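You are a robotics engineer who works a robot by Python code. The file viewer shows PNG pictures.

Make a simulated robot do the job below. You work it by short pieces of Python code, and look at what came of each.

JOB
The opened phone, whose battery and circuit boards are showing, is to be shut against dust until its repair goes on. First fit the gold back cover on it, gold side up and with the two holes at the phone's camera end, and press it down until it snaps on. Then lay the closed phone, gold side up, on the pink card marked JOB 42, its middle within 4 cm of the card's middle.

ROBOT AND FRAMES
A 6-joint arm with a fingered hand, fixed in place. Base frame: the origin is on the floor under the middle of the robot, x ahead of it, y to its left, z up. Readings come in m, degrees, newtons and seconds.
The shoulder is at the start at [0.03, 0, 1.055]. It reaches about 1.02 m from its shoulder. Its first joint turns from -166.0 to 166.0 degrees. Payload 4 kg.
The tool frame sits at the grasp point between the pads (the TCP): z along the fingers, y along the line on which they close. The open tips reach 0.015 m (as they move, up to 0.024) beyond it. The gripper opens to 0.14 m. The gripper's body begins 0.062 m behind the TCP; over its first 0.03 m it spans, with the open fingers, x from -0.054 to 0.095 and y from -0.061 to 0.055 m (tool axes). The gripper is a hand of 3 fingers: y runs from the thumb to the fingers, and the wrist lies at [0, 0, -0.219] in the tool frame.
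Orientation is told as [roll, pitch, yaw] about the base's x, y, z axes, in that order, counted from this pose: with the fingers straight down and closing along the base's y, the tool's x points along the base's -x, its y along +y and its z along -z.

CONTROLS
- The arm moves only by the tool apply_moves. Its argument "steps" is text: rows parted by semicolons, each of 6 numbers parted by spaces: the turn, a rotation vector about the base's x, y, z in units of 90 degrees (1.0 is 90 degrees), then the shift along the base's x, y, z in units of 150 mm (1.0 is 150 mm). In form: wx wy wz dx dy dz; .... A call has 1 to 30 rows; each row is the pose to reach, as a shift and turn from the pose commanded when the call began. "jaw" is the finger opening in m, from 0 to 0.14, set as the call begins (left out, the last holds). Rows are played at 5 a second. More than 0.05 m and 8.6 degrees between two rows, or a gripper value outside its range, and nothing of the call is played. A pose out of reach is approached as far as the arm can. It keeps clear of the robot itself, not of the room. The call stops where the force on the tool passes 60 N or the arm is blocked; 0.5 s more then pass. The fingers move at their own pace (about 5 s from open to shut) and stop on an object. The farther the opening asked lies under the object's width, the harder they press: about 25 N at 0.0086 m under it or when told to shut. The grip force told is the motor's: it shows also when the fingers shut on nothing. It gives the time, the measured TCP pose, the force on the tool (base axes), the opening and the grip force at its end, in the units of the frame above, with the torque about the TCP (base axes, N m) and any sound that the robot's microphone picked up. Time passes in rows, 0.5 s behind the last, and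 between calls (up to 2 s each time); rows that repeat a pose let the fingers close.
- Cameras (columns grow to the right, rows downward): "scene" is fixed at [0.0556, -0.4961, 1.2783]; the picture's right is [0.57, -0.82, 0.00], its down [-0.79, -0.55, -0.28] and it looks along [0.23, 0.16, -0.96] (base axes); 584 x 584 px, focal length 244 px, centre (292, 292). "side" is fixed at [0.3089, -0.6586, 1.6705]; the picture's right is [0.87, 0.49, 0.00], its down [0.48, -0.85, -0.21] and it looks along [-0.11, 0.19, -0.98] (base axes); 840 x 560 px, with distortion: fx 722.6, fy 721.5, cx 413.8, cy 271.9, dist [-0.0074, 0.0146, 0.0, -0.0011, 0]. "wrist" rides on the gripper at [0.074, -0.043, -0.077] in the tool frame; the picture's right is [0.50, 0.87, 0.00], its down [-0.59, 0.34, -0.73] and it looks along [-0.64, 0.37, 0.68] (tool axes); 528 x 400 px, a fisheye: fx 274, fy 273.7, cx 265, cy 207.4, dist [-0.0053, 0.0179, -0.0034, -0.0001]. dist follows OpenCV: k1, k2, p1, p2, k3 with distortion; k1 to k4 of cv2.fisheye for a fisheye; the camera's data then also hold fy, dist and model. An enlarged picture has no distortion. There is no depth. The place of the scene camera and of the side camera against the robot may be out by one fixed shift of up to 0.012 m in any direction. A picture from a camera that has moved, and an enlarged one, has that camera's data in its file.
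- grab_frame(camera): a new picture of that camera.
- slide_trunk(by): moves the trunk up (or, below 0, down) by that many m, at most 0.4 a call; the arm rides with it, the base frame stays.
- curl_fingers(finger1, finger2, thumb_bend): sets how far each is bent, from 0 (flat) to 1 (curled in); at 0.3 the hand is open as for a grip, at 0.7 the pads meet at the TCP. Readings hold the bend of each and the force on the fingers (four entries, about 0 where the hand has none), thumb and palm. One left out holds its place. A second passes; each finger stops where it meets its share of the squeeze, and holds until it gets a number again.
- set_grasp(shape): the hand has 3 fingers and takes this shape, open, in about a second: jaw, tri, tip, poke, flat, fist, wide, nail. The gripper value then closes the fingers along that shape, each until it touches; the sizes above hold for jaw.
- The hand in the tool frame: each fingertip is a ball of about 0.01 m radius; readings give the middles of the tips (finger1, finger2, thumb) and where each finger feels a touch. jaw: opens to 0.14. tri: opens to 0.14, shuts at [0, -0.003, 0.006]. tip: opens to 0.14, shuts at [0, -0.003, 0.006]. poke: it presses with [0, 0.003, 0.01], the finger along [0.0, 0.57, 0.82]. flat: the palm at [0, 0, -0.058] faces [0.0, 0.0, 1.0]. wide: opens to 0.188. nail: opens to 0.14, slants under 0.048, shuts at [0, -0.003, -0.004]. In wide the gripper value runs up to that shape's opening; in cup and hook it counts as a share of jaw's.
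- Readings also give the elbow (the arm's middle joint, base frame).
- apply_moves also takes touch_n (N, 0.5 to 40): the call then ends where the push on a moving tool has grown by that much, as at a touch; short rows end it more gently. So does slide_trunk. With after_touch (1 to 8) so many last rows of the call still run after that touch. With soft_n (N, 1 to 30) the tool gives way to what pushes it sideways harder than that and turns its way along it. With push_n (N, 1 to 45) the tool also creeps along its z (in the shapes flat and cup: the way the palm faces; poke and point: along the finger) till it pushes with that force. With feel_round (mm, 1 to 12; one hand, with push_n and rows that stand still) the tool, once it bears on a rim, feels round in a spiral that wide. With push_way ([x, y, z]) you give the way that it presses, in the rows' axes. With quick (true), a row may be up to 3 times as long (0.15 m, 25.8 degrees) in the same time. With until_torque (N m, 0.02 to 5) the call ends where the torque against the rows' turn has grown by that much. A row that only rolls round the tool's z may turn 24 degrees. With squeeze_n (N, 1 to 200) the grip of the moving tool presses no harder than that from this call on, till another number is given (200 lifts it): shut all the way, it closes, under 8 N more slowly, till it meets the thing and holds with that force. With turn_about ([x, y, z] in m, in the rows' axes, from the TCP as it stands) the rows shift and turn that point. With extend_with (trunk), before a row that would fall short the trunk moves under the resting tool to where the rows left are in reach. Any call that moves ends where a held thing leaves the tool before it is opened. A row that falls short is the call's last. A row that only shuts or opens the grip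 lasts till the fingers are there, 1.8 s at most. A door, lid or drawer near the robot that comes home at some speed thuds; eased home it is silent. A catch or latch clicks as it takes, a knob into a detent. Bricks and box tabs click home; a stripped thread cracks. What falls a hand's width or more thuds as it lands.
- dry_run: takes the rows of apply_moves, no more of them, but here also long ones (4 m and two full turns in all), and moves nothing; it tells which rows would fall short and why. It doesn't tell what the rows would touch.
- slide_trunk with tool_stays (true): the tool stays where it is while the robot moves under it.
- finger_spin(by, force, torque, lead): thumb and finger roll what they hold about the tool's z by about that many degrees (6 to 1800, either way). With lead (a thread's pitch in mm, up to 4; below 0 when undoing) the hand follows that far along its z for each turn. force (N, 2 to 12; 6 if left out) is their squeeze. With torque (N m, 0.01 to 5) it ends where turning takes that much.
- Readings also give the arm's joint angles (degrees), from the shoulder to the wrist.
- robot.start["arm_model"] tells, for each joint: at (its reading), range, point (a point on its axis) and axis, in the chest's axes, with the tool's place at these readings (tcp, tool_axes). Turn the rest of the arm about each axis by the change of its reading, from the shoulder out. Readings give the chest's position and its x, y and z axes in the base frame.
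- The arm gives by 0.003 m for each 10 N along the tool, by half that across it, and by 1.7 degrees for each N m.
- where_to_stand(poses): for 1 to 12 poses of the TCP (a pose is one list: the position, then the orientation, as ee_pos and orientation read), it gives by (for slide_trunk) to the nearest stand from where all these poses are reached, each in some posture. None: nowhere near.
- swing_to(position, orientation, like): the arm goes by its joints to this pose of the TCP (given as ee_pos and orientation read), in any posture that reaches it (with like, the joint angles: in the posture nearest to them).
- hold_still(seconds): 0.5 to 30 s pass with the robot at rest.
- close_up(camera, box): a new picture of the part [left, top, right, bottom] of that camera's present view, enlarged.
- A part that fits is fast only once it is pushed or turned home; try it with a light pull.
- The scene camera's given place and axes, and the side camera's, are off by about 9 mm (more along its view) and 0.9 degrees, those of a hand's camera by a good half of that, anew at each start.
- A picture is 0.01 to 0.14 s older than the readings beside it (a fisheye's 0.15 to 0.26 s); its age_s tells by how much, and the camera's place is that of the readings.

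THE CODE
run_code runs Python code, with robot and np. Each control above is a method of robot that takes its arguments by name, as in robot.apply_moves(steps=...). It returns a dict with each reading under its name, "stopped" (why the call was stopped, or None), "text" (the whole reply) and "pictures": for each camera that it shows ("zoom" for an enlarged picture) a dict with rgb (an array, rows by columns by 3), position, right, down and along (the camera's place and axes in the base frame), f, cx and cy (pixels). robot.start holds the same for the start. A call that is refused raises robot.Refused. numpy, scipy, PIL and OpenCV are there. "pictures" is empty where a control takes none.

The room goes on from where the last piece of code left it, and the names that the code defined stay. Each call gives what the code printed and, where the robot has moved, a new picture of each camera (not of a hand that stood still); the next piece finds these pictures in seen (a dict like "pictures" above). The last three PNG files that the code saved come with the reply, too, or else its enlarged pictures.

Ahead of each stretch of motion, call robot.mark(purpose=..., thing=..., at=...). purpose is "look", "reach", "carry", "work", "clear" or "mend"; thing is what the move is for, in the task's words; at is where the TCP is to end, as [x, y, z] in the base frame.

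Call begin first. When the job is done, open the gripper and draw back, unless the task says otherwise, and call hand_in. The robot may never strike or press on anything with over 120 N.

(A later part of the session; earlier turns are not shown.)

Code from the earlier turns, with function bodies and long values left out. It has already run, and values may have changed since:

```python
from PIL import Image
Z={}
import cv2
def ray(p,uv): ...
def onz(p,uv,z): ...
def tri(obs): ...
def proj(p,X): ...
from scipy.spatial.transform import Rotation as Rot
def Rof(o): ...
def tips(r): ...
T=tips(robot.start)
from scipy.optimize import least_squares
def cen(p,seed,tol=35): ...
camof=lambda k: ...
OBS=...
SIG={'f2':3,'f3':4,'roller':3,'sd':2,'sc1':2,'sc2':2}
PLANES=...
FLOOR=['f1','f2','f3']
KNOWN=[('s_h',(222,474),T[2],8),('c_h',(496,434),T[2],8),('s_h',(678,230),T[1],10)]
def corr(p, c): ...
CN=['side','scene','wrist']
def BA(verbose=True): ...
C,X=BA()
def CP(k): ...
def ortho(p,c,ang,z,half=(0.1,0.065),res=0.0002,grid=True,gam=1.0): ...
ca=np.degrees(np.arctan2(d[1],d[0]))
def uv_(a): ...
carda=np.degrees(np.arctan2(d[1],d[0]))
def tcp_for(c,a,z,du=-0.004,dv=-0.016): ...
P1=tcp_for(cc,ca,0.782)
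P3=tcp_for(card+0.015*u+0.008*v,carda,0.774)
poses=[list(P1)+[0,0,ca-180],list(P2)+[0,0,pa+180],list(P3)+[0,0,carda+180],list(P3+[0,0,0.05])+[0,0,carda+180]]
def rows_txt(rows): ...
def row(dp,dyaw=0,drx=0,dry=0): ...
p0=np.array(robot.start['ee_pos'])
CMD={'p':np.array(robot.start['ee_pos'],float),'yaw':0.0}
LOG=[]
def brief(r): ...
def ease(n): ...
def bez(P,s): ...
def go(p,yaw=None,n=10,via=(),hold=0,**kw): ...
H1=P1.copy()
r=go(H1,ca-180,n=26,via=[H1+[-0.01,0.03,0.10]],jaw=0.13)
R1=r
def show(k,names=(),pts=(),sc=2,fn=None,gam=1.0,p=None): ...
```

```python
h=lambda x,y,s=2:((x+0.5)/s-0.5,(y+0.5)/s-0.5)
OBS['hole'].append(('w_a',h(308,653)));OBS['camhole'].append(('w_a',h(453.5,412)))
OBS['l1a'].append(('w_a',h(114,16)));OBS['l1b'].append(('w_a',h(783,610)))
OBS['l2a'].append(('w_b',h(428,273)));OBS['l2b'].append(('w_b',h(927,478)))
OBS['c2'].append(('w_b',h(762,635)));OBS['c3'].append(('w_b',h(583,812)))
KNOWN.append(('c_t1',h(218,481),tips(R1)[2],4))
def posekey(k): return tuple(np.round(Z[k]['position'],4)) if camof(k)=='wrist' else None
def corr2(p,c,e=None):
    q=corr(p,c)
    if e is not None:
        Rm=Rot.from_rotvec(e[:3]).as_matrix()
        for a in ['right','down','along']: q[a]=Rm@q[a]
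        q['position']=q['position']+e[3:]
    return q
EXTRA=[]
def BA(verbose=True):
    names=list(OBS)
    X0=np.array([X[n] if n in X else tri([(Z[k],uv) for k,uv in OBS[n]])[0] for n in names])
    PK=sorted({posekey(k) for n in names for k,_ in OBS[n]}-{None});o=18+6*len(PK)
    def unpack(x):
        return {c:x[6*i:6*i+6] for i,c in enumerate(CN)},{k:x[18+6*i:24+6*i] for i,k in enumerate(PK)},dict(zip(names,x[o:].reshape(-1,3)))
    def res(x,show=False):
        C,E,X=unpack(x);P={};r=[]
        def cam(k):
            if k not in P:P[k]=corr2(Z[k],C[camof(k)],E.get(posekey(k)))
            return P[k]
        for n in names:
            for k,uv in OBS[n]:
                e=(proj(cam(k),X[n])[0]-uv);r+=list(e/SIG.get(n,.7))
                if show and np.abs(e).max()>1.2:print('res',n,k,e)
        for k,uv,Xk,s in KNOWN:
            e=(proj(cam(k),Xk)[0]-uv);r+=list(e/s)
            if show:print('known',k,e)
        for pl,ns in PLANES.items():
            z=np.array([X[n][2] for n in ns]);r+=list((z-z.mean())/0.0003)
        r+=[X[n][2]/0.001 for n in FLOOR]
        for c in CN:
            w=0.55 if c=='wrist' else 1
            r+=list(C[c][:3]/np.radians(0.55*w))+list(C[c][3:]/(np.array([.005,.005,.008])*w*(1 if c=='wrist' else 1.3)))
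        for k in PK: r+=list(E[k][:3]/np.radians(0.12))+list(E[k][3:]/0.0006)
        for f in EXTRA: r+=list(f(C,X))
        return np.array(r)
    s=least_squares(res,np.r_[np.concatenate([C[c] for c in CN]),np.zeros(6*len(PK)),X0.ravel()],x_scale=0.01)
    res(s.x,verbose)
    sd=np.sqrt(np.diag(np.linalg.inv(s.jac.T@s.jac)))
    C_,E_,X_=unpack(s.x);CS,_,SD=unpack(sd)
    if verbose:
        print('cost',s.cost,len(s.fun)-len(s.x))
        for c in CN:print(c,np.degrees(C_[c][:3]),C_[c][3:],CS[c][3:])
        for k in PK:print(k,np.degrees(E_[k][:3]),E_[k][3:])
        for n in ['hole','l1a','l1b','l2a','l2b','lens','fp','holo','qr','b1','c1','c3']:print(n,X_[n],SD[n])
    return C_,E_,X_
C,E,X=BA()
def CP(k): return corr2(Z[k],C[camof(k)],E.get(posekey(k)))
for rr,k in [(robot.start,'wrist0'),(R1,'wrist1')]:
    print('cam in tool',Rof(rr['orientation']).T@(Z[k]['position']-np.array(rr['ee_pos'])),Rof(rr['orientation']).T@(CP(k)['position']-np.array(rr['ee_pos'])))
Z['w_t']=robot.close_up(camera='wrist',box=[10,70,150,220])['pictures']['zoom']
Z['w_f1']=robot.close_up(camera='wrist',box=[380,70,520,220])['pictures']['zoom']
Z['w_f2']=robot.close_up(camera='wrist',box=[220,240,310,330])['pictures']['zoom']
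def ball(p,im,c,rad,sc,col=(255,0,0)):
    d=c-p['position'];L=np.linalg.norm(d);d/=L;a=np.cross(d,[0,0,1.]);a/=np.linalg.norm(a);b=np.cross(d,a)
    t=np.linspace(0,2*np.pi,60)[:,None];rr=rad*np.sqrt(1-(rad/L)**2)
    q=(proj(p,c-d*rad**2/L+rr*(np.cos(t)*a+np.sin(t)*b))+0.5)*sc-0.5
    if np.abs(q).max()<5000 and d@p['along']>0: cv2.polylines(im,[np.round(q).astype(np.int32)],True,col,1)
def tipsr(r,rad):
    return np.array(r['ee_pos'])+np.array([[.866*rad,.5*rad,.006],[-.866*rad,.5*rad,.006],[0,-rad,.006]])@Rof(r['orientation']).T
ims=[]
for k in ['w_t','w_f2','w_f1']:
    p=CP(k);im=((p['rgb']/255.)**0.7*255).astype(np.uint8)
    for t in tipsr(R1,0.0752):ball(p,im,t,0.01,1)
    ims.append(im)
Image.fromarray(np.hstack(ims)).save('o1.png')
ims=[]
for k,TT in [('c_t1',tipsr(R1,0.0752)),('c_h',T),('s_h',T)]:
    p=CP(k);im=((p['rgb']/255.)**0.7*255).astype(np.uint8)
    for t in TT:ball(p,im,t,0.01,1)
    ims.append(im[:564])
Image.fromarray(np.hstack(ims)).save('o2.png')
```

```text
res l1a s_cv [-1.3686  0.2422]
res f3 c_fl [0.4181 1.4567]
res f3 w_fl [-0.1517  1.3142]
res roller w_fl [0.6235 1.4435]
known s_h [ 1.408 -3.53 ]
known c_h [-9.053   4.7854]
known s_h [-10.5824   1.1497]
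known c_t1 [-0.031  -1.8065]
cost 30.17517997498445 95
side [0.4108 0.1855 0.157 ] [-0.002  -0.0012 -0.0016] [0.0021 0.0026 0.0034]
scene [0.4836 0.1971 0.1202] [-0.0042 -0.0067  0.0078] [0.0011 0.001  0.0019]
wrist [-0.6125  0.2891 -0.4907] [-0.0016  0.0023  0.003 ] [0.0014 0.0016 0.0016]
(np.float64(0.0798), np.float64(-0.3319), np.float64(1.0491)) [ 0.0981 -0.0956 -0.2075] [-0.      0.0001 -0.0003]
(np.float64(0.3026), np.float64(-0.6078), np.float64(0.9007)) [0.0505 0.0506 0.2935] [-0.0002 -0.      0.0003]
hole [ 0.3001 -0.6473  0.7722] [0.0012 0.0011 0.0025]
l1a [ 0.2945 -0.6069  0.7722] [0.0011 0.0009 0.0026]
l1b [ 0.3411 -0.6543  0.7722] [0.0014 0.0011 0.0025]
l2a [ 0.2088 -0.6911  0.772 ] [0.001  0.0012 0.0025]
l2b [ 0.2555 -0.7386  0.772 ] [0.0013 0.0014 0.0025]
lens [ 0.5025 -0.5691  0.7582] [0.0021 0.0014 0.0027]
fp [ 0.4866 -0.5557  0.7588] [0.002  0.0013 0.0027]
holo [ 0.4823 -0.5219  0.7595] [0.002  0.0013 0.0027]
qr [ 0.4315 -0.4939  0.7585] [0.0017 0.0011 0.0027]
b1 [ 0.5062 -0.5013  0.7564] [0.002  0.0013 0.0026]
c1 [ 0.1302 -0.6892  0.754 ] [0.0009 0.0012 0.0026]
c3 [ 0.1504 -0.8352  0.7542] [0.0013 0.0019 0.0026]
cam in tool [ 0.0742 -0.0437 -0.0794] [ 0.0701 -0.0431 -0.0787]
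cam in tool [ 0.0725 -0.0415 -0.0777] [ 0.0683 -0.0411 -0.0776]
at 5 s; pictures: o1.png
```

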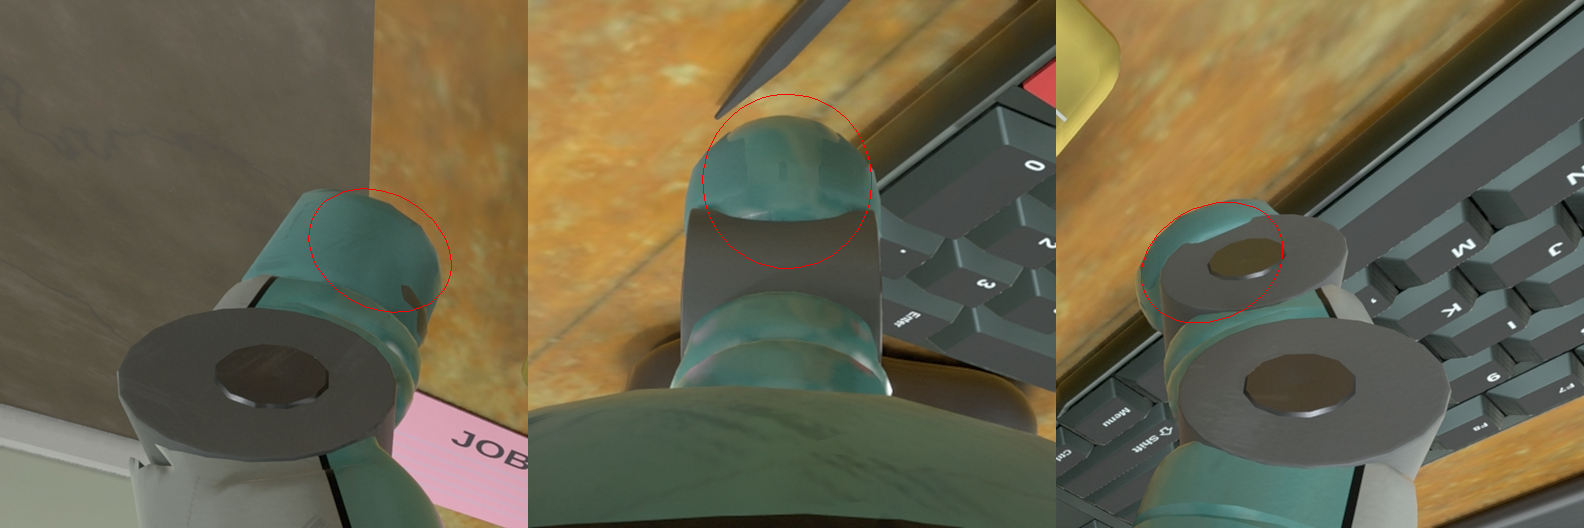

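View /workdir/runs/start0/o2.png

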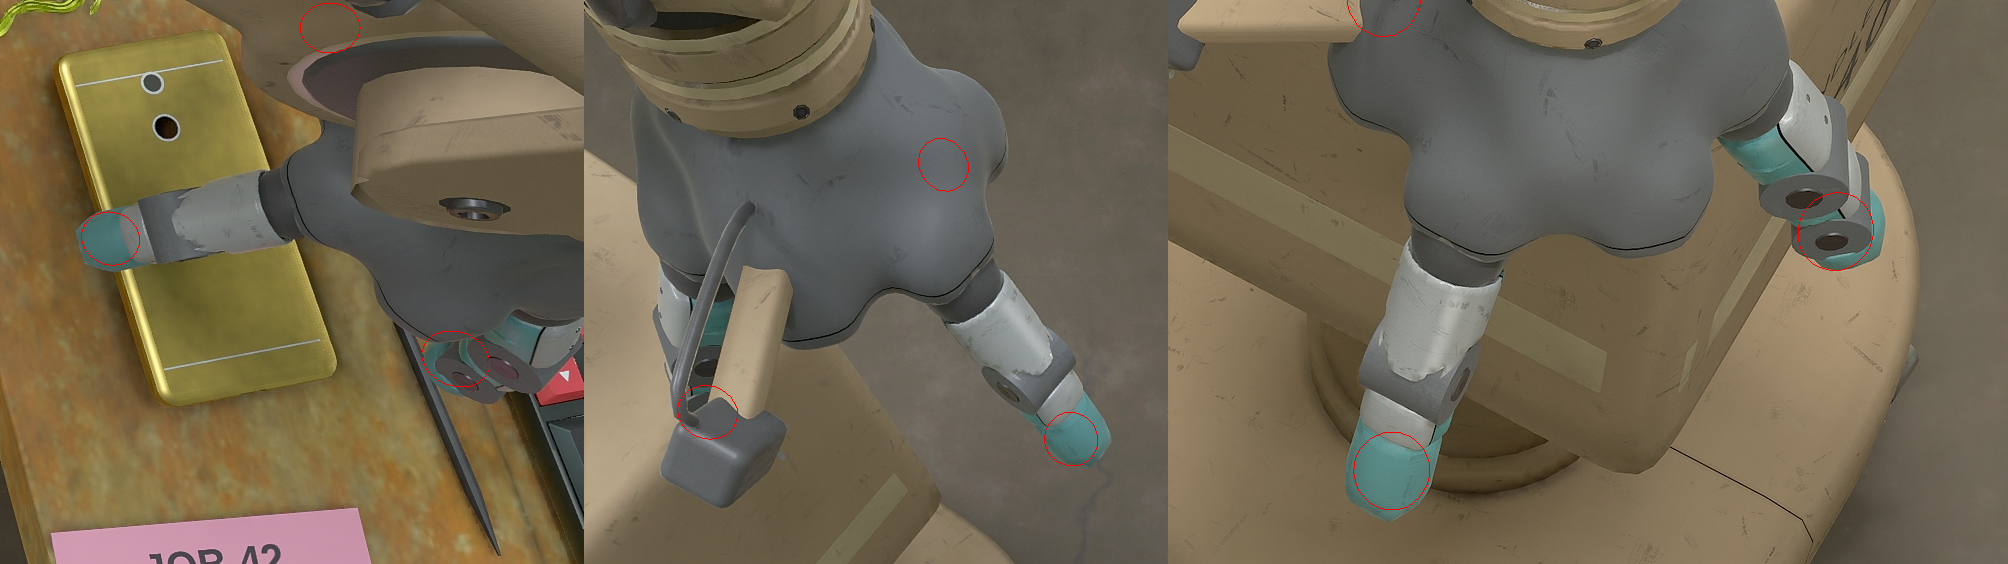

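```python
import inspect
T0v=tipsr({'ee_pos':[0.1535,-0.2883,0.9703],'orientation':[0,0,0]},0.0822)
T1v=tipsr({'ee_pos':[0.2808,-0.6871,0.8225],'orientation':[0,0,-135.3]},0.0772)
KNOWN[:]=[('s_h',(222,474),T0v[2],6),('c_h',(496,434),T0v[2],5),('s_h',(678,230),T0v[1],7),('c_t1',h(214,481),T1v[2],4),
 ('w_t',(360,252),T1v[2],14),('w_f2',(254,198),T1v[1],14),('w_f1',(160,262),T1v[0],14)]
for k in ['w_t','w_f2','w_f1']:print(Z[k]['f'])
POSN=[0.17,0.0009]
def BA(verbose=True):
    names=list(OBS)
    X0=np.array([X[n] if n in X else tri([(Z[k],uv) for k,uv in OBS[n]])[0] for n in names])
    PK=sorted({posekey(k) for n in names for k,_ in OBS[n]}-{None});o=18+6*len(PK)
    def unpack(x):
        return {c:x[6*i:6*i+6] for i,c in enumerate(CN)},{k:x[18+6*i:24+6*i] for i,k in enumerate(PK)},dict(zip(names,x[o:].reshape(-1,3)))
    def res(x,show=False):
        C,E,X=unpack(x);P={};r=[]
        def cam(k):
            if k not in P:P[k]=corr2(Z[k],C[camof(k)],E.get(posekey(k)))
            return P[k]
        for n in names:
            for k,uv in OBS[n]:
                e=(proj(cam(k),X[n])[0]-uv);r+=list(e/SIG.get(n,.7))
                if show and np.abs(e).max()>1.2:print('res',n,k,e)
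        for k,uv,Xk,s in KNOWN:
            e=(proj(cam(k),Xk)[0]-uv);r+=list(e/s)
            if show:print('known',k,e)
        for pl,ns in PLANES.items():
            z=np.array([X[n][2] for n in ns]);r+=list((z-z.mean())/0.0003)
        r+=[X[n][2]/0.001 for n in FLOOR]
        for c in CN:
            w=0.55 if c=='wrist' else 1
            r+=list(C[c][:3]/np.radians(0.55*w))+list(C[c][3:]/(np.array([.005,.005,.008])*w*(1 if c=='wrist' else 1.3)))
        for k in PK: r+=list(E[k][:3]/np.radians(POSN[0]))+list(E[k][3:]/POSN[1])
        for f in EXTRA: r+=list(f(C,X))
        return np.array(r)
    s=least_squares(res,np.r_[np.concatenate([C[c] for c in CN]),np.zeros(6*len(PK)),X0.ravel()],x_scale=0.01)
    res(s.x,verbose)
    sd=np.sqrt(np.diag(np.linalg.inv(s.jac.T@s.jac)))
    C_,E_,X_=unpack(s.x);CS,_,SD=unpack(sd)
    if verbose:
        print('cost',s.cost,len(s.fun)-len(s.x))
        for c in CN:print(c,np.degrees(C_[c][:3]),C_[c][3:],CS[c][3:])
        for k in PK:print(np.array(k),np.degrees(E_[k][:3]),E_[k][3:])
        for n in ['hole','l1a','l1b','l2a','l2b','lens','fp','holo','qr','b1','c1','c3']:print(n,X_[n],SD[n])
    return C_,E_,X_
C,E,X=BA()
def cover_pose(X):
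    cc=(X['l1a']+X['l1b']+X['l2a']+X['l2b'])/4
    d=(X['l1a']+X['l1b']-X['l2a']-X['l2b']);return cc,np.degrees(np.arctan2(d[1],d[0]))
cc,ca=cover_pose(X);print(cc,ca,np.linalg.norm(X['l1a']-X['l2a']),np.linalg.norm(X['l1a']-X['l1b']),np.linalg.norm(X['c1']-X['c2']),np.linalg.norm(X['c3']-X['c2']))
```

```text
492.2
1443.1
492.2
res l1a s_cv [-1.3956  0.1206]
res f3 c_fl [0.4871 1.2732]
res f3 w_fl [-0.0114  1.4515]
res roller w_fl [0.6146 1.3004]
known s_h [-2.8234  0.7561]
known c_h [-3.5579  4.6628]
known s_h [-1.2963 -4.0211]
known c_t1 [-1.8495 -2.9958]
known w_t [ 4.6175 -6.5934]
known w_f2 [-1.2039  1.0512]
known w_f1 [ 6.641  -0.7891]
cost 27.56916960564027 101
side [ 0.4063  0.1483 -0.0207] [-0.0013 -0.0011 -0.0006] [0.0021 0.0025 0.0027]
scene [ 0.4909  0.1694 -0.0613] [-0.0043 -0.006   0.009 ] [0.0012 0.001  0.0015]
wrist [-0.5246  0.3264 -0.6057] [-0.0009  0.001   0.0038] [0.0011 0.0011 0.0012]
[ 0.0798 -0.3319  1.0491] [ 0.1382 -0.1608 -0.192 ] [-0.      0.0004 -0.0004]
[ 0.3026 -0.6078  0.9007] [0.0697 0.0936 0.3978] [-0.0004  0.0001  0.0004]
hole [ 0.3006 -0.6469  0.7705] [0.0008 0.0009 0.0015]
l1a [ 0.2949 -0.6065  0.7705] [0.0007 0.0008 0.0015]
l1b [ 0.3417 -0.6538  0.7705] [0.0009 0.001  0.0015]
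l2a [ 0.2094 -0.691   0.7704] [0.0007 0.001  0.0015]
l2b [ 0.2563 -0.7384  0.7703] [0.0009 0.0012 0.0015]
lens [ 0.5029 -0.568   0.7566] [0.0014 0.0011 0.0016]
fp [ 0.487  -0.5546  0.7572] [0.0013 0.0011 0.0016]
holo [ 0.4826 -0.5208  0.7578] [0.0013 0.0011 0.0016]
qr [ 0.4317 -0.4929  0.7568] [0.0012 0.0009 0.0016]
b1 [ 0.5064 -0.5001  0.7547] [0.0014 0.0011 0.0016]
c1 [ 0.1307 -0.6894  0.7523] [0.0008 0.001  0.0015]
c3 [ 0.1515 -0.8355  0.7525] [0.0011 0.0015 0.0015]
[ 0.2756 -0.6724  0.7704] 44.710399671172304 0.12031420268205663 0.06652294507604628 0.126771728718229 0.07581706412192586
at 5 s; pictures: none, as the robot has not moved
```

```python
CMD['p']=CMD['p']+np.array([-0.0006,-0.0004,0.0006])
G1=tcp_for(cc,ca,0.7742,du=-0.003);print(G1)
robot.mark(purpose='reach',thing='gold back cover',at=[float(x) for x in G1])
r=go(G1,n=8,via=[G1+[0,0,0.02]],touch_n=4)
if not r['stopped']:
    r=go(G1,n=1,hold=3,jaw=0.0,squeeze_n=8)
```

```text
[ 0.2847 -0.6859  0.7742]
{'stopped': None, 'time_s': 8.0, 'ee_pos': [0.2851, -0.6864, 0.7741], 'orientation': [-0.1, 0.2, -135.3], 'force': [0.3, -0.2, -0.1], 'wrist_torque': [0.01, 0.03, 0.02], 'opening': 0.131, 'gripper_force': 0.1, 'bend': [0.33, 0.33, 0.33], 'finger forces': [0.1, 0.0, 0.1, 0.1, 0.1, 0.0], 'fingertips': [[0.0649, 0.0367, 0.0052], [-0.0652, 0.0375, 0.006], [-0.0001, -0.0754, 0.0066]]}
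['joint angles: [69.6, 71.8, 0.0, 121.4, 0.1, 90.2, -24.5]', 'elbow: [0.1522, -0.3241, 1.1693]', "joints allow a turn about the tool's z of: [190.0, -140.0]", 'trunk travel left (down, up): [-0.054, 0.536]', 'chest position: [-0.0001, -0.0009, 1.0548]']
{'stopped': None, 'time_s': 10.9, 'ee_pos': [0.285, -0.6865, 0.7743], 'orientation': [-0.1, 0.2, -135.3], 'force': [-0.4, -0.3, 0.1], 'wrist_torque': [0.01, 0.02, 0.02], 'opening': 0.1, 'gripper_force': 8.3, 'bend': [0.44, 0.42, 0.4], 'finger forces': [2.7, 6.0, 0.1, 0.0, 8.7, 0.0], 'fingertips': [[0.0489, 0.0277, 0.0061], [-0.0504, 0.0299, 0.0064], [-0.0008, -0.0635, 0.0053]]}
['mean force: [0.01, 0.04, -0.13]', 'touch: [[0.0484, 0.0222, 0.0064], [-0.0511, 0.0214, 0.0062], [0.0001, -0.0559, 0.0052]]', 'joint angles: [69.7, 71.8, 0.0, 121.4, 0.1, 90.2, -24.5]', 'elbow: [0.1522, -0.3241, 1.1693]', "joints allow a turn about the tool's z of: [190.0, -140.0]", 'trunk travel left (down, up): [-0.054, 0.536]', 'chest position: [-0.0001, -0.0009, 1.0548]']
at 11 s; pictures: scene, wrist, side
```

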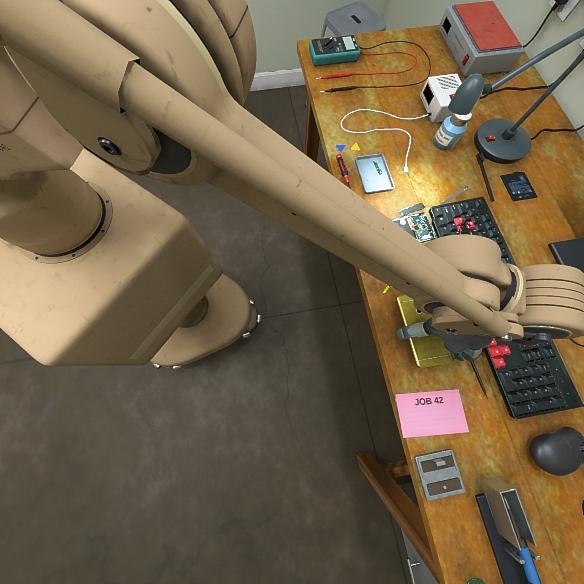

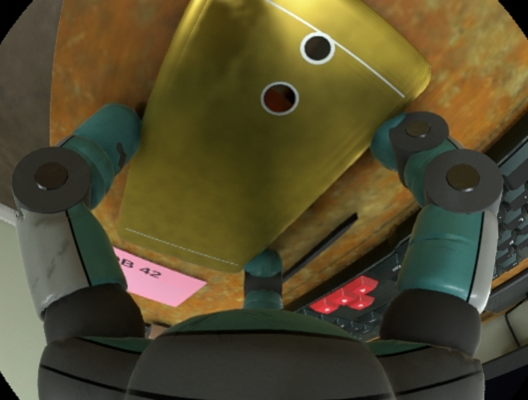

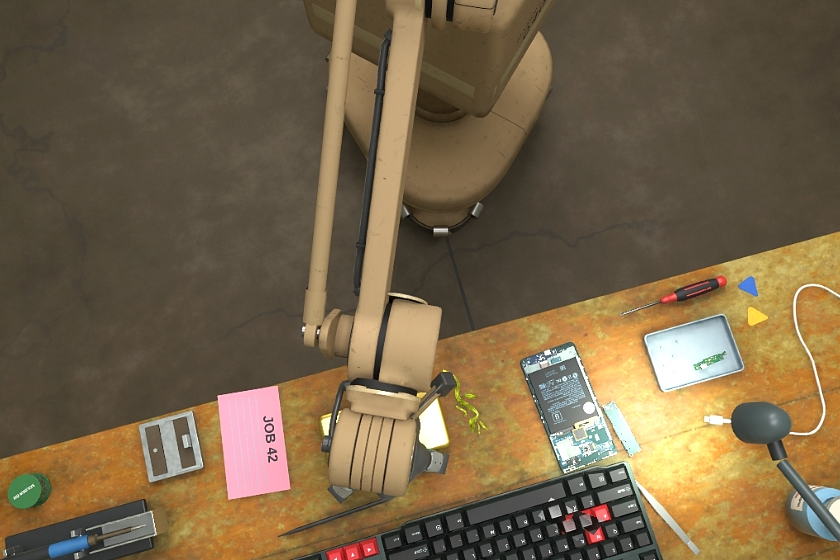

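```python
Z['wrist2']=seen['wrist'];R2=r
Z['w_a2']=robot.close_up(camera='wrist',box=[240,0,430,130])['pictures']['zoom']
Z['w_b2']=robot.close_up(camera='wrist',box=[105,185,275,325])['pictures']['zoom']
Z['c_t2']=robot.close_up(camera='scene',box=[385,285,485,385])['pictures']['zoom']
print({a:b for a,b in Z['w_a2'].items() if a!='rgb'})
show('w_a2',['hole','camhole','l1a','l1b']);show('w_b2',['l2a','l2b','c1','c2','c3'],gam=0.7);show('c_t2',['hole','camhole','l1a','l2a','l2b'])
```

```text
{'position': array([ 0.3073, -0.6055,  0.851 ]), 'right': array([ 0.9653, -0.2608,  0.0012]), 'down': array([-0.1787, -0.6579,  0.7317]), 'along': array([-0.19  , -0.7065, -0.6817]), 'f': 526.1, 'cx': 59.7, 'cy': 634.9, 'age_s': 0.225}
w_a2 hole [ 92.0483 427.2154]
w_a2 camhole [177.9894 302.1377]
w_a2 l1a [-44.7854  68.1935]
w_a2 l1b [370.7542 403.7405]
w_b2 l2a [108.5019 176.1351]
w_b2 l2b [431.9877 270.667 ]
w_b2 c1 [-172.7356  159.7774]
w_b2 c2 [343.7454 317.6183]
w_b2 c3 [246.6087 394.5142]
c_t2 hole [199.6145 152.6887]
c_t2 camhole [182.9531  99.4087]
c_t2 l1a [ 91.4166 102.8598]
c_t2 l2a [196.6173 442.7512]
c_t2 l2b [383.8031 407.626 ]
at 11 s; pictures: w_a2.png, w_b2.png, c_t2.png
```

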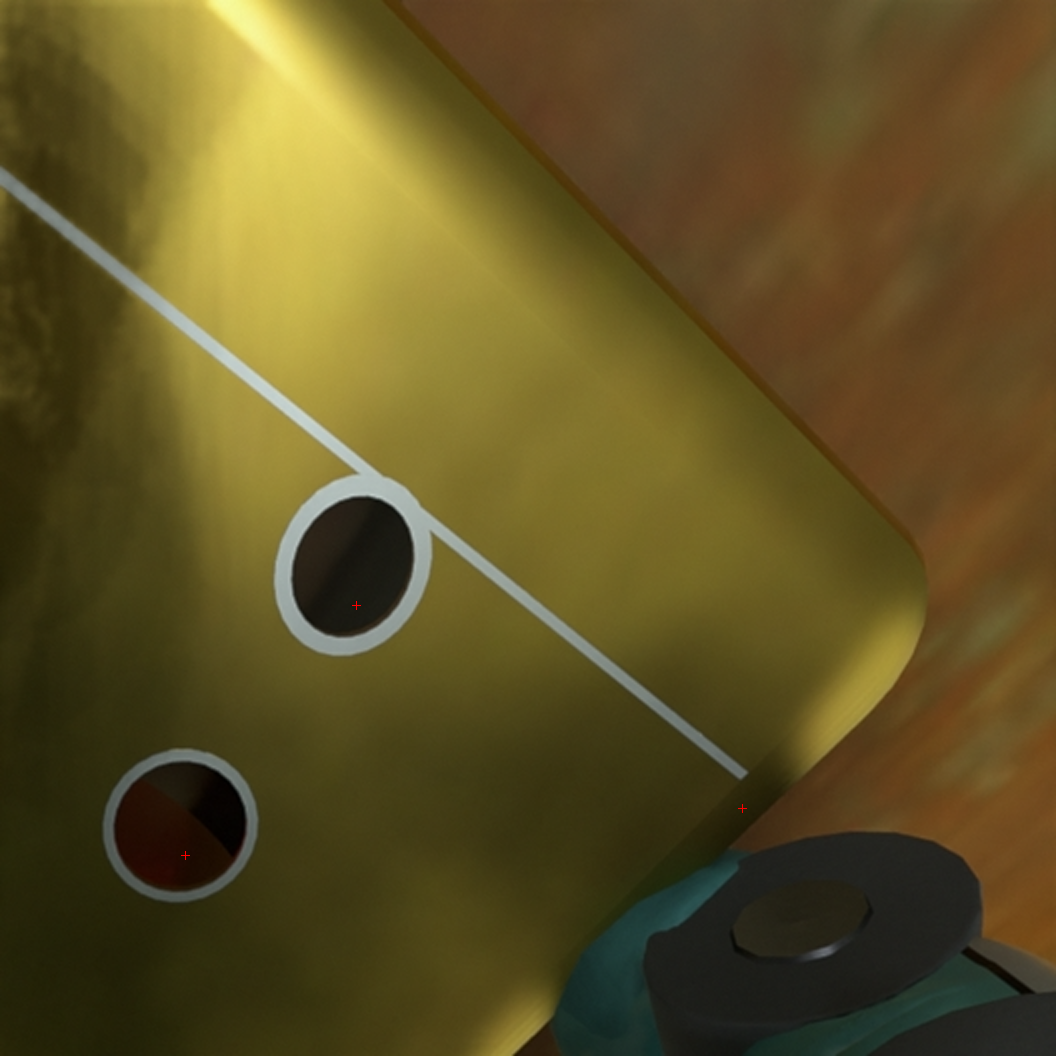

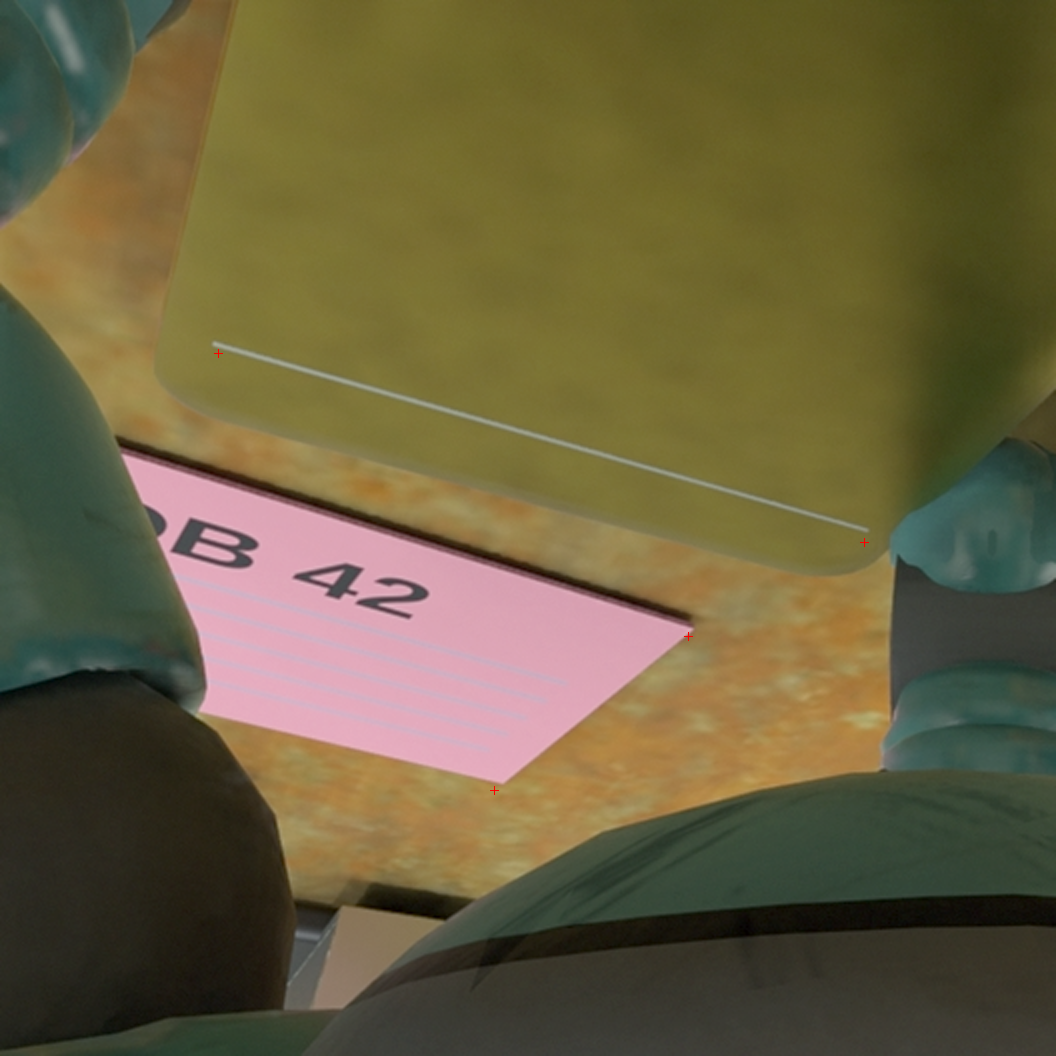

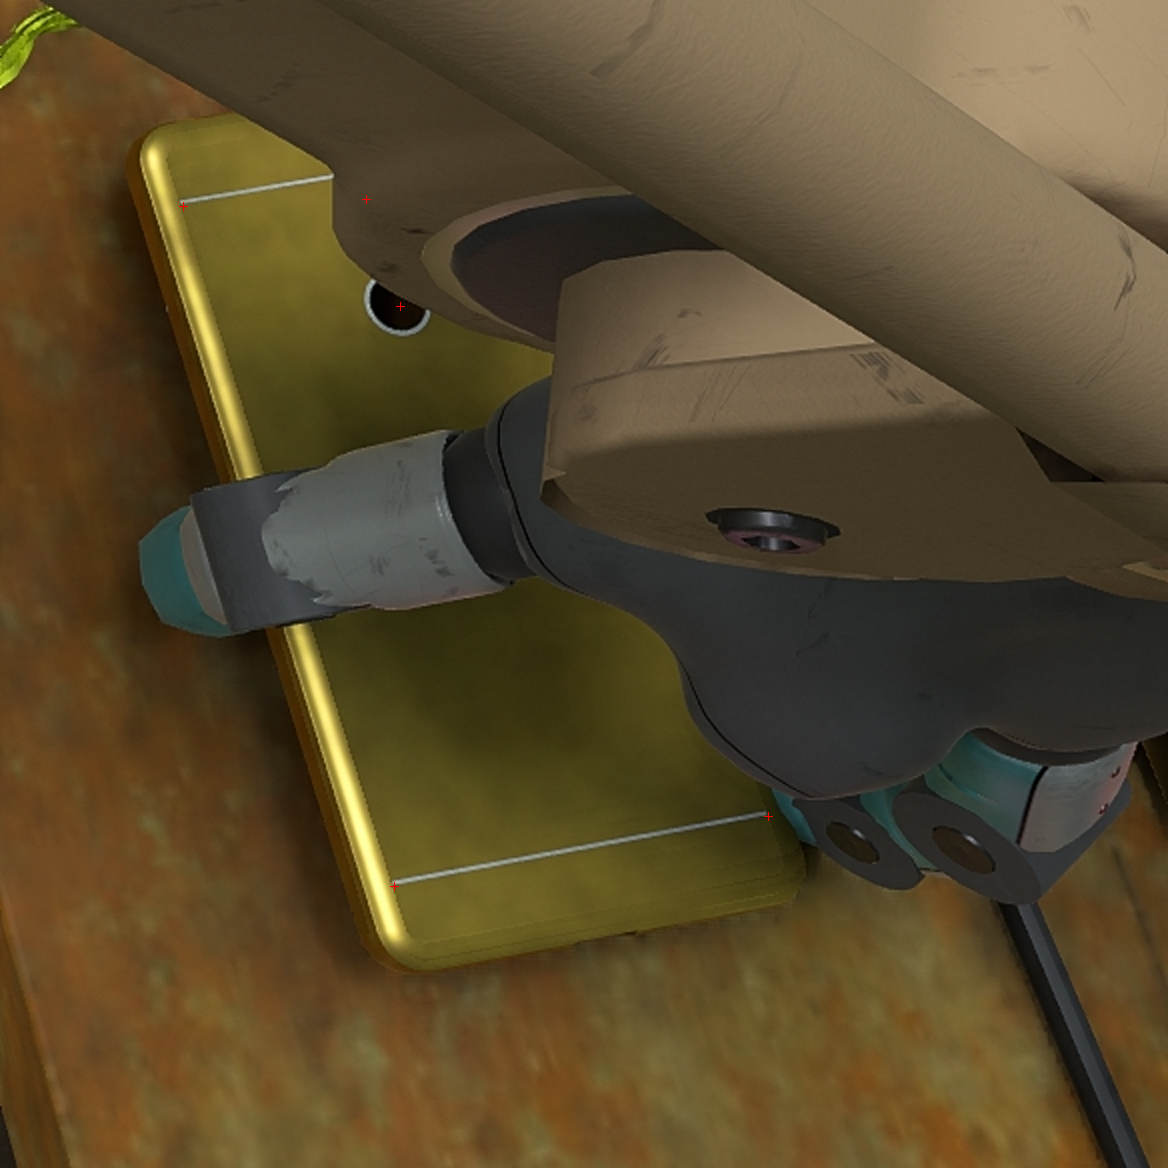

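```python
CAMT=np.array([0.074,-0.043,-0.077])
def fuse(keys,cmd,r):
    R=Rof(r['orientation']);pp=np.array(Z[keys[0]].get('raw',Z[keys[0]]['position']))
    pos=0.35*(np.array(cmd)+R@CAMT)+0.4*(np.array(r['ee_pos'])+R@CAMT)+0.25*pp
    for k in keys: Z[k]=dict(Z[k]);Z[k]['raw']=pp;Z[k]['position']=pos
    print(pos-pp)
fuse(['wrist0','w_0','w_1','w_2','w_fl'],[0.1533,-0.2884,0.9704],robot.start)
fuse(['wrist1','w_a','w_b','w_t','w_f1','w_f2'],[0.2803,-0.6875,0.8226],R1)
fuse(['wrist2','w_a2','w_b2'],G1,R2)
OBS['c2'].append(('w_b2',h(694,629)));OBS['c3'].append(('w_b2',h(504,783)))
OBS['hole_2']=[('w_a2',h(180,826.5)),('c_t2',h(398.5,303))]
OBS['l2a_2']=[('w_b2',h(213,344)),('c_t2',h(394,883))]
OBS['l2b_2']=[('w_b2',h(869,530)),('c_t2',h(767,814))]
OBS['camhole_2']=[('w_a2',h(352.5,567))];X['camhole_2']=X['camhole']
OBS['l1b_2']=[('w_a2',h(745,776))];X['l1b_2']=X['l1b']
OBS['l1a_2']=[('c_t2',h(181,202.5))];X['l1a_2']=X['l1a']
CV=['hole','camhole','l1a','l1b','l2a','l2b']
def kabsch(A,B):
    a=A.mean(0);b=B.mean(0);U,_,Vt=np.linalg.svd((B-b).T@(A-a));D=np.diag([1,1,np.linalg.det(U@Vt)]);R=U@D@Vt
    return R,b-R@a
def rigid(suf):
    def f(C,X):
        ns=[n for n in CV if n+suf in X]
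        A=np.array([X[n] for n in ns]);B=np.array([X[n+suf] for n in ns]);R,t=kabsch(A,B)
        return ((A@R.T+t-B)/0.00005).ravel()
    return f
EXTRA[:]=[rigid('_2'),lambda C,X:[(X[n][2]-X[n+'_2'][2])/0.0005 for n in CV]]
POSN[:]=[0.17,0.0006]
C,E,X=BA()
cc,ca=cover_pose(X);cc2,ca2=cover_pose({n:X[n+'_2'] for n in CV});print(cc,ca,cc2,ca2,[X[n+'_2'][2] for n in CV])
u,v=uv_(ca);MODEL={n:np.array([(X[n]-cc)@u,(X[n]-cc)@v,0]) for n in CV};print(MODEL)
zt=np.mean([X[k][2] for k in ['screw','lens','qr']]);print(zt)
pc=np.mean([onz(CP('s_ph'),uv,zt) for uv in [(220,118),(415,54),(574,455),(376,526)]],0);print(pc)
pa=-40.9
a=ortho(CP('s_ph2'),pc,pa,zt,half=(0.095,0.05),res=0.000125);b=ortho(CP('s_ph3'),pc,pa,zt,half=(0.095,0.05),res=0.000125)
a[:,:830]=b[:,:830]
c_=ortho(CP('c_ph'),pc,pa,zt,half=(0.095,0.05),res=0.000125)
for im in (a,c_): cv2.rectangle(im,(760-591,400-296),(760+591,400+296),(255,0,0),1)
Image.fromarray(a).save('o2.png');Image.fromarray(c_).save('o3.png')
```

```text
[-0.0001  0.0004 -0.0016]
[-0.      0.0018 -0.0005]
[-0.0001  0.0012  0.0004]
res l1a s_cv [-1.2972  0.0328]
res f3 c_fl [0.3995 1.5229]
known s_h [-4.0061  1.0352]
known c_h [-2.9696  4.9799]
known s_h [-0.9638 -4.4261]
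known c_t1 [-0.3039 -1.3629]
known w_t [ 7.8977 -3.5797]
known w_f2 [-1.3842  3.5083]
known w_f1 [4.2445 3.0623]
cost 35.0720597880815 129
side [ 0.3306  0.1177 -0.0509] [-0.0004 -0.0027  0.0012] [0.002  0.0024 0.0024]
scene [ 0.4751  0.2327 -0.1038] [-0.005  -0.0064  0.0102] [0.001  0.0009 0.0013]
wrist [-0.4914  0.1743 -0.5622] [-0.0002  0.0024  0.0042] [0.0009 0.001  0.0011]
[ 0.0797 -0.3315  1.0475] [ 0.1184 -0.1537 -0.1134] [-0.0001  0.     -0.0001]
[ 0.3026 -0.606   0.9002] [0.1029 0.1137 0.5686] [-0.0004  0.0003  0.0004]
[ 0.3072 -0.6043  0.8514] [-0.0357 -0.0094 -0.2941] [ 0.0003 -0.0004 -0.0003]
hole [ 0.3007 -0.6461  0.7709] [0.0007 0.0008 0.0014]
l1a [ 0.295  -0.6057  0.7708] [0.0007 0.0007 0.0014]
l1b [ 0.3417 -0.6529  0.7709] [0.0008 0.0009 0.0014]
l2a [ 0.2096 -0.6902  0.7709] [0.0007 0.0009 0.0014]
l2b [ 0.2565 -0.7376  0.7706] [0.0008 0.001  0.0014]
lens [ 0.5025 -0.5672  0.7569] [0.0013 0.0011 0.0015]
fp [ 0.4866 -0.5539  0.7575] [0.0013 0.0011 0.0015]
holo [ 0.4822 -0.5202  0.7581] [0.0013 0.001  0.0015]
qr [ 0.4314 -0.4924  0.757 ] [0.0011 0.0009 0.0016]
b1 [ 0.5059 -0.4995  0.755 ] [0.0013 0.0011 0.0015]
c1 [ 0.1312 -0.6886  0.7526] [0.0007 0.0009 0.0015]
c3 [ 0.1519 -0.8345  0.7527] [0.001  0.0013 0.0014]
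[ 0.2757 -0.6716  0.7708] 44.75730255412708 [ 0.2758 -0.6711  0.771 ] 44.73127962792455 [np.float64(0.7709518520367991), np.float64(0.7709310780929853), np.float64(0.7709120435671637), np.float64(0.7707822832797075), np.float64(0.7714282244348069), np.float64(0.770847010963468)]
{'hole': array([0.0357, 0.0005, 0.    ]), 'camhole': array([0.0556, 0.0002, 0.    ]), 'l1a': array([0.0601, 0.0332, 0.    ]), 'l1b': array([ 0.06  , -0.0332,  0.    ]), 'l2a': array([-0.06  ,  0.0334,  0.    ]), 'l2b': array([-0.0601, -0.0334,  0.    ])}
0.7569343042968061
[ 0.459  -0.531   0.7569]
at 11 s; pictures: o2.png, o3.png
```

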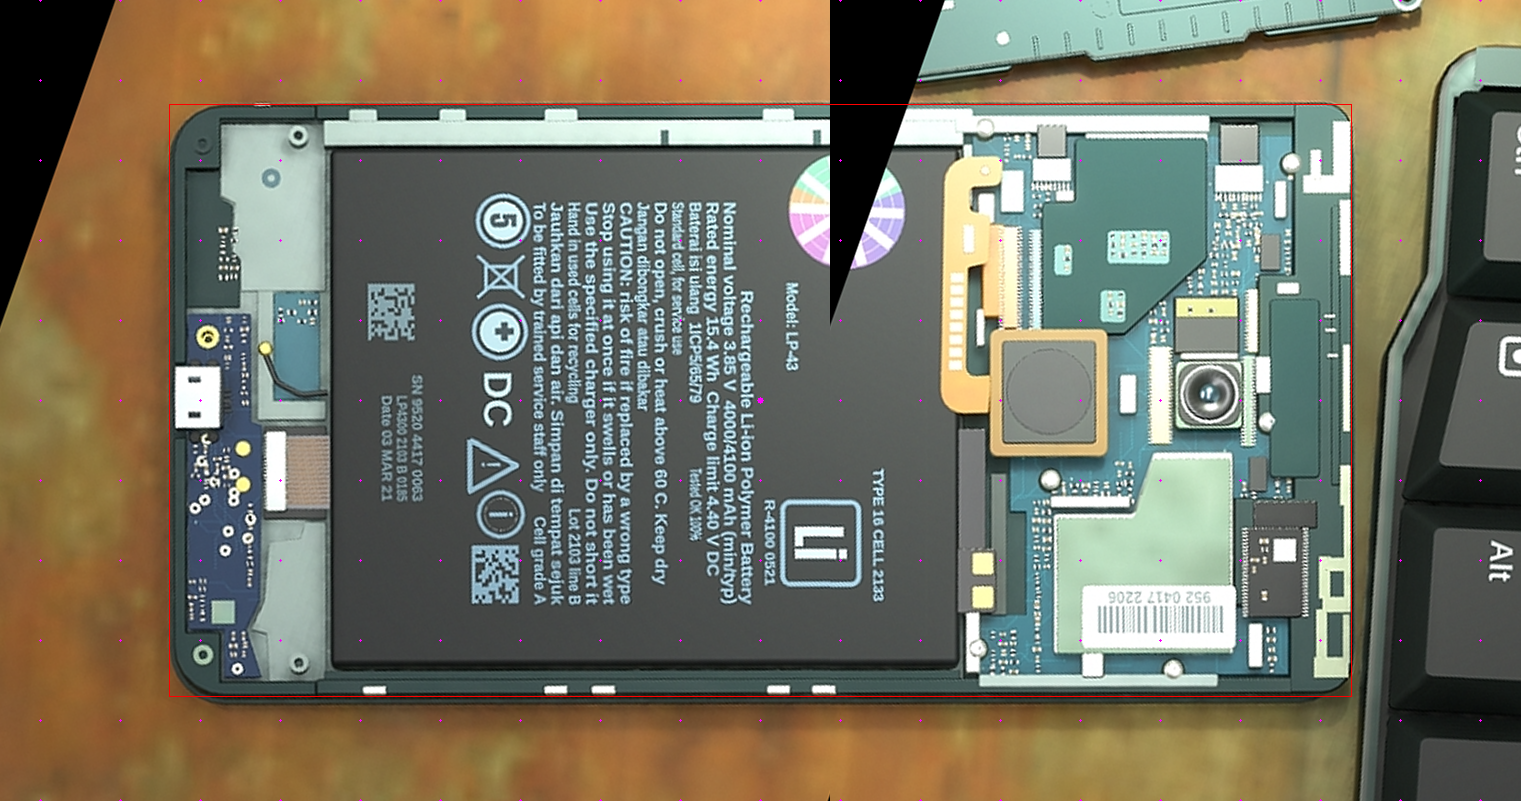

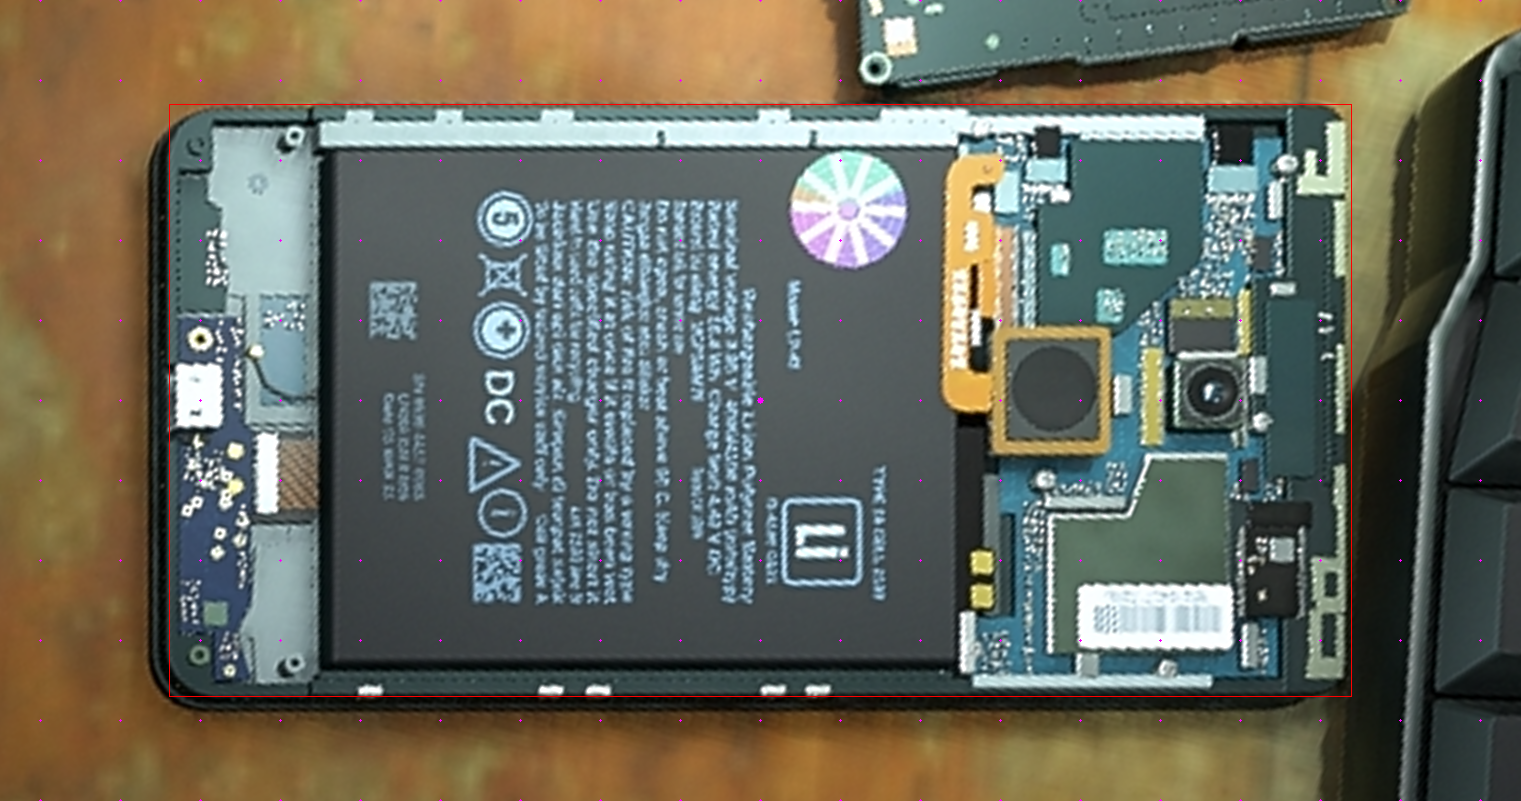

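```python
LOOSE={posekey('wrist1'):4}
src=None
def BA(verbose=True):
    names=list(OBS)
    X0=np.array([X[n] if n in X else tri([(Z[k],uv) for k,uv in OBS[n]])[0] for n in names])
    PK=sorted({posekey(k) for n in names for k,_ in OBS[n]}-{None});o=18+6*len(PK)
    def unpack(x):
        return {c:x[6*i:6*i+6] for i,c in enumerate(CN)},{k:x[18+6*i:24+6*i] for i,k in enumerate(PK)},dict(zip(names,x[o:].reshape(-1,3)))
    def res(x,show=False):
        C,E,X=unpack(x);P={};r=[]
        def cam(k):
            if k not in P:P[k]=corr2(Z[k],C[camof(k)],E.get(posekey(k)))
            return P[k]
        for n in names:
            for k,uv in OBS[n]:
                e=(proj(cam(k),X[n])[0]-uv);r+=list(e/SIG.get(n,.7))
                if show and np.abs(e).max()>1.2:print('res',n,k,e)
        for k,uv,Xk,s in KNOWN:
            e=(proj(cam(k) if camof(k)!='wrist' else corr(Z[k],C['wrist']),Xk)[0]-uv);r+=list(e/s)
            if show:print('known',k,e)
        for pl,ns in PLANES.items():
            z=np.array([X[n][2] for n in ns]);r+=list((z-z.mean())/0.0003)
        r+=[X[n][2]/0.001 for n in FLOOR]
        for c in CN:
            w=0.55 if c=='wrist' else 1
            r+=list(C[c][:3]/np.radians(0.55*w))+list(C[c][3:]/(np.array([.005,.005,.008])*w*(1 if c=='wrist' else 1.3)))
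        for k in PK: r+=list(E[k][:3]/np.radians(POSN[0])/np.array([1,1,LOOSE.get(k,1)]))+list(E[k][3:]/POSN[1]/LOOSE.get(k,1)**.5)
        for f in EXTRA: r+=list(f(C,X))
        return np.array(r)
    s=least_squares(res,np.r_[np.concatenate([C[c] for c in CN]),np.zeros(6*len(PK)),X0.ravel()],x_scale=0.01)
    res(s.x,verbose)
    sd=np.sqrt(np.diag(np.linalg.inv(s.jac.T@s.jac)))
    C_,E_,X_=unpack(s.x);CS,_,SD=unpack(sd)
    if verbose:
        print('cost',s.cost,len(s.fun)-len(s.x))
        for c in CN:print(c,np.degrees(C_[c][:3]),C_[c][3:],CS[c][3:])
        for k in PK:print(np.array(k),np.degrees(E_[k][:3]),E_[k][3:])
    return C_,E_,X_
C,E,X=BA()
def phone_pose():
    zt=np.mean([X[k][2] for k in ['screw','lens','qr']])
    Q=np.array([onz(CP('s_ph'),uv,zt) for uv in [(220,118),(415,54),(574,455),(376,526)]])
    d=Q[2]+Q[3]-Q[0]-Q[1];return Q.mean(0),np.degrees(np.arctan2(d[1],d[0]))
pc_,pa_=phone_pose();print(pc_,pa_)
cc,ca_new=cover_pose(X);cc2,ca2=cover_pose({n:X[n+'_2'] for n in CV})
pa=-40.92+(ca_new-ca);PA_OFF=pa-pa_;ca=ca_new
u,v=uv_(pa);pc=pc_+0.0001*u+0.0003*v
print(cc2,ca2,pc,pa)
dA=pa-ca2;off=Rot.from_euler('z',dA,degrees=True).apply(cc2-G1)
H2=pc-off;H2[2]=0.782;Y2=CMD['yaw']+dA;print(H2,Y2,off)
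def arc_rows(p,yaw,n,h0,h1):
    p0=CMD['p'];up=np.array([0,0,1.])
    P=[p0,p0+0.55*h0*up,p0+h0*up,p+h1*up,p+0.55*h1*up,p]
    ss=np.linspace(0,1,400);Q=np.array([bez(P,s) for s in ss]);L=np.r_[0,np.cumsum(np.linalg.norm(np.diff(Q,axis=0),axis=1))]
    s=np.interp(ease(n)*L[-1],L,ss)
    return [row(bez(P,t)-p0,(yaw-CMD['yaw'])*(10*t**3-15*t**4+6*t**5)) for t in s]
def play(rows,p,yaw,**kw):
    r=robot.apply_moves(steps=rows_txt(rows),**kw);LOG.append(r)
    CMD['p']=np.array(p,float);CMD['yaw']=yaw
    if r['stopped']: CMD['p']=np.array(r['ee_pos'],float)
    brief(r);return r
rows=arc_rows(H2,Y2,24,0.07,0.06);rows+=[rows[-1]]
assert abs(H2[0]-0.446)<0.004 and abs(H2[1]+0.541)<0.004
robot.mark(purpose='carry',thing='gold back cover',at=[float(H2[0]),float(H2[1]),0.767])
r=play(rows,H2,Y2)
```

```text
res l1a s_cv [-1.3852 -0.2062]
res f3 c_fl [0.4431 1.6239]
known s_h [-2.6476  1.3254]
known c_h [-2.5626  4.2932]
known s_h [ 1.1    -3.2746]
known c_t1 [-0.8667 -0.8426]
known w_t [3.2027 0.9445]
known w_f2 [3.7306 4.58  ]
known w_f1 [ 3.8621 -2.4423]
cost 25.622183062549528 129
side [ 0.3048  0.0464 -0.184 ] [ 0.0005 -0.003   0.0011] [0.0021 0.0024 0.0025]
scene [ 0.4443  0.2164 -0.2333] [-0.005  -0.0064  0.01  ] [0.0011 0.0009 0.0014]
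wrist [-0.474   0.0547 -0.4667] [0.0005 0.0024 0.0042] [0.0009 0.0009 0.001 ]
[ 0.0797 -0.3315  1.0475] [ 0.0731 -0.1483  0.0884] [-0.0001  0.0001  0.    ]
[ 0.3026 -0.606   0.9002] [0.1131 0.0831 0.9219] [-0.001   0.0006  0.0007]
[ 0.3072 -0.6043  0.8514] [-0.0568  0.009  -0.0575] [ 0.     -0.0002 -0.0002]
[ 0.459  -0.5305  0.757 ] -40.941220003531825
[ 0.2763 -0.6711  0.771 ] 44.83594764655272 [ 0.4593 -0.5303  0.757 ] -40.743107359860616
[ 0.4452 -0.5399  0.782 ] -220.9494172576865 [ 0.0141  0.0095 -0.0032]
{'stopped': None, 'time_s': 16.4, 'ee_pos': [0.4449, -0.5398, 0.7822], 'orientation': [0.0, -0.1, 139.2], 'force': [0.3, 0.1, 0.4], 'wrist_torque': [0.02, 0.02, -0.01], 'opening': 0.1005, 'gripper_force': 8.4, 'bend': [0.43, 0.44, 0.4], 'finger forces': [5.2, 5.0, 0.0, 0.0, 10.3, 0.0], 'fingertips': [[0.05, 0.0283, 0.0059], [-0.0491, 0.0272, 0.0055], [-0.0002, -0.0621, 0.0056]]}
['touch: [[0.0495, 0.0208, 0.0058], [-0.049, 0.0227, 0.0055], [0.0, -0.0563, 0.0062]]', 'joint angles: [52.4, 63.3, 0.0, 130.4, 0.0, 90.1, 78.3]', 'elbow: [0.2281, -0.2596, 1.2194]', "joints allow a turn about the tool's z of: [90.0, -250.0]", 'trunk travel left (down, up): [-0.054, 0.536]', 'chest position: [-0.0, -0.0008, 1.0548]']
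at 16 s; pictures: scene, wrist, side
```

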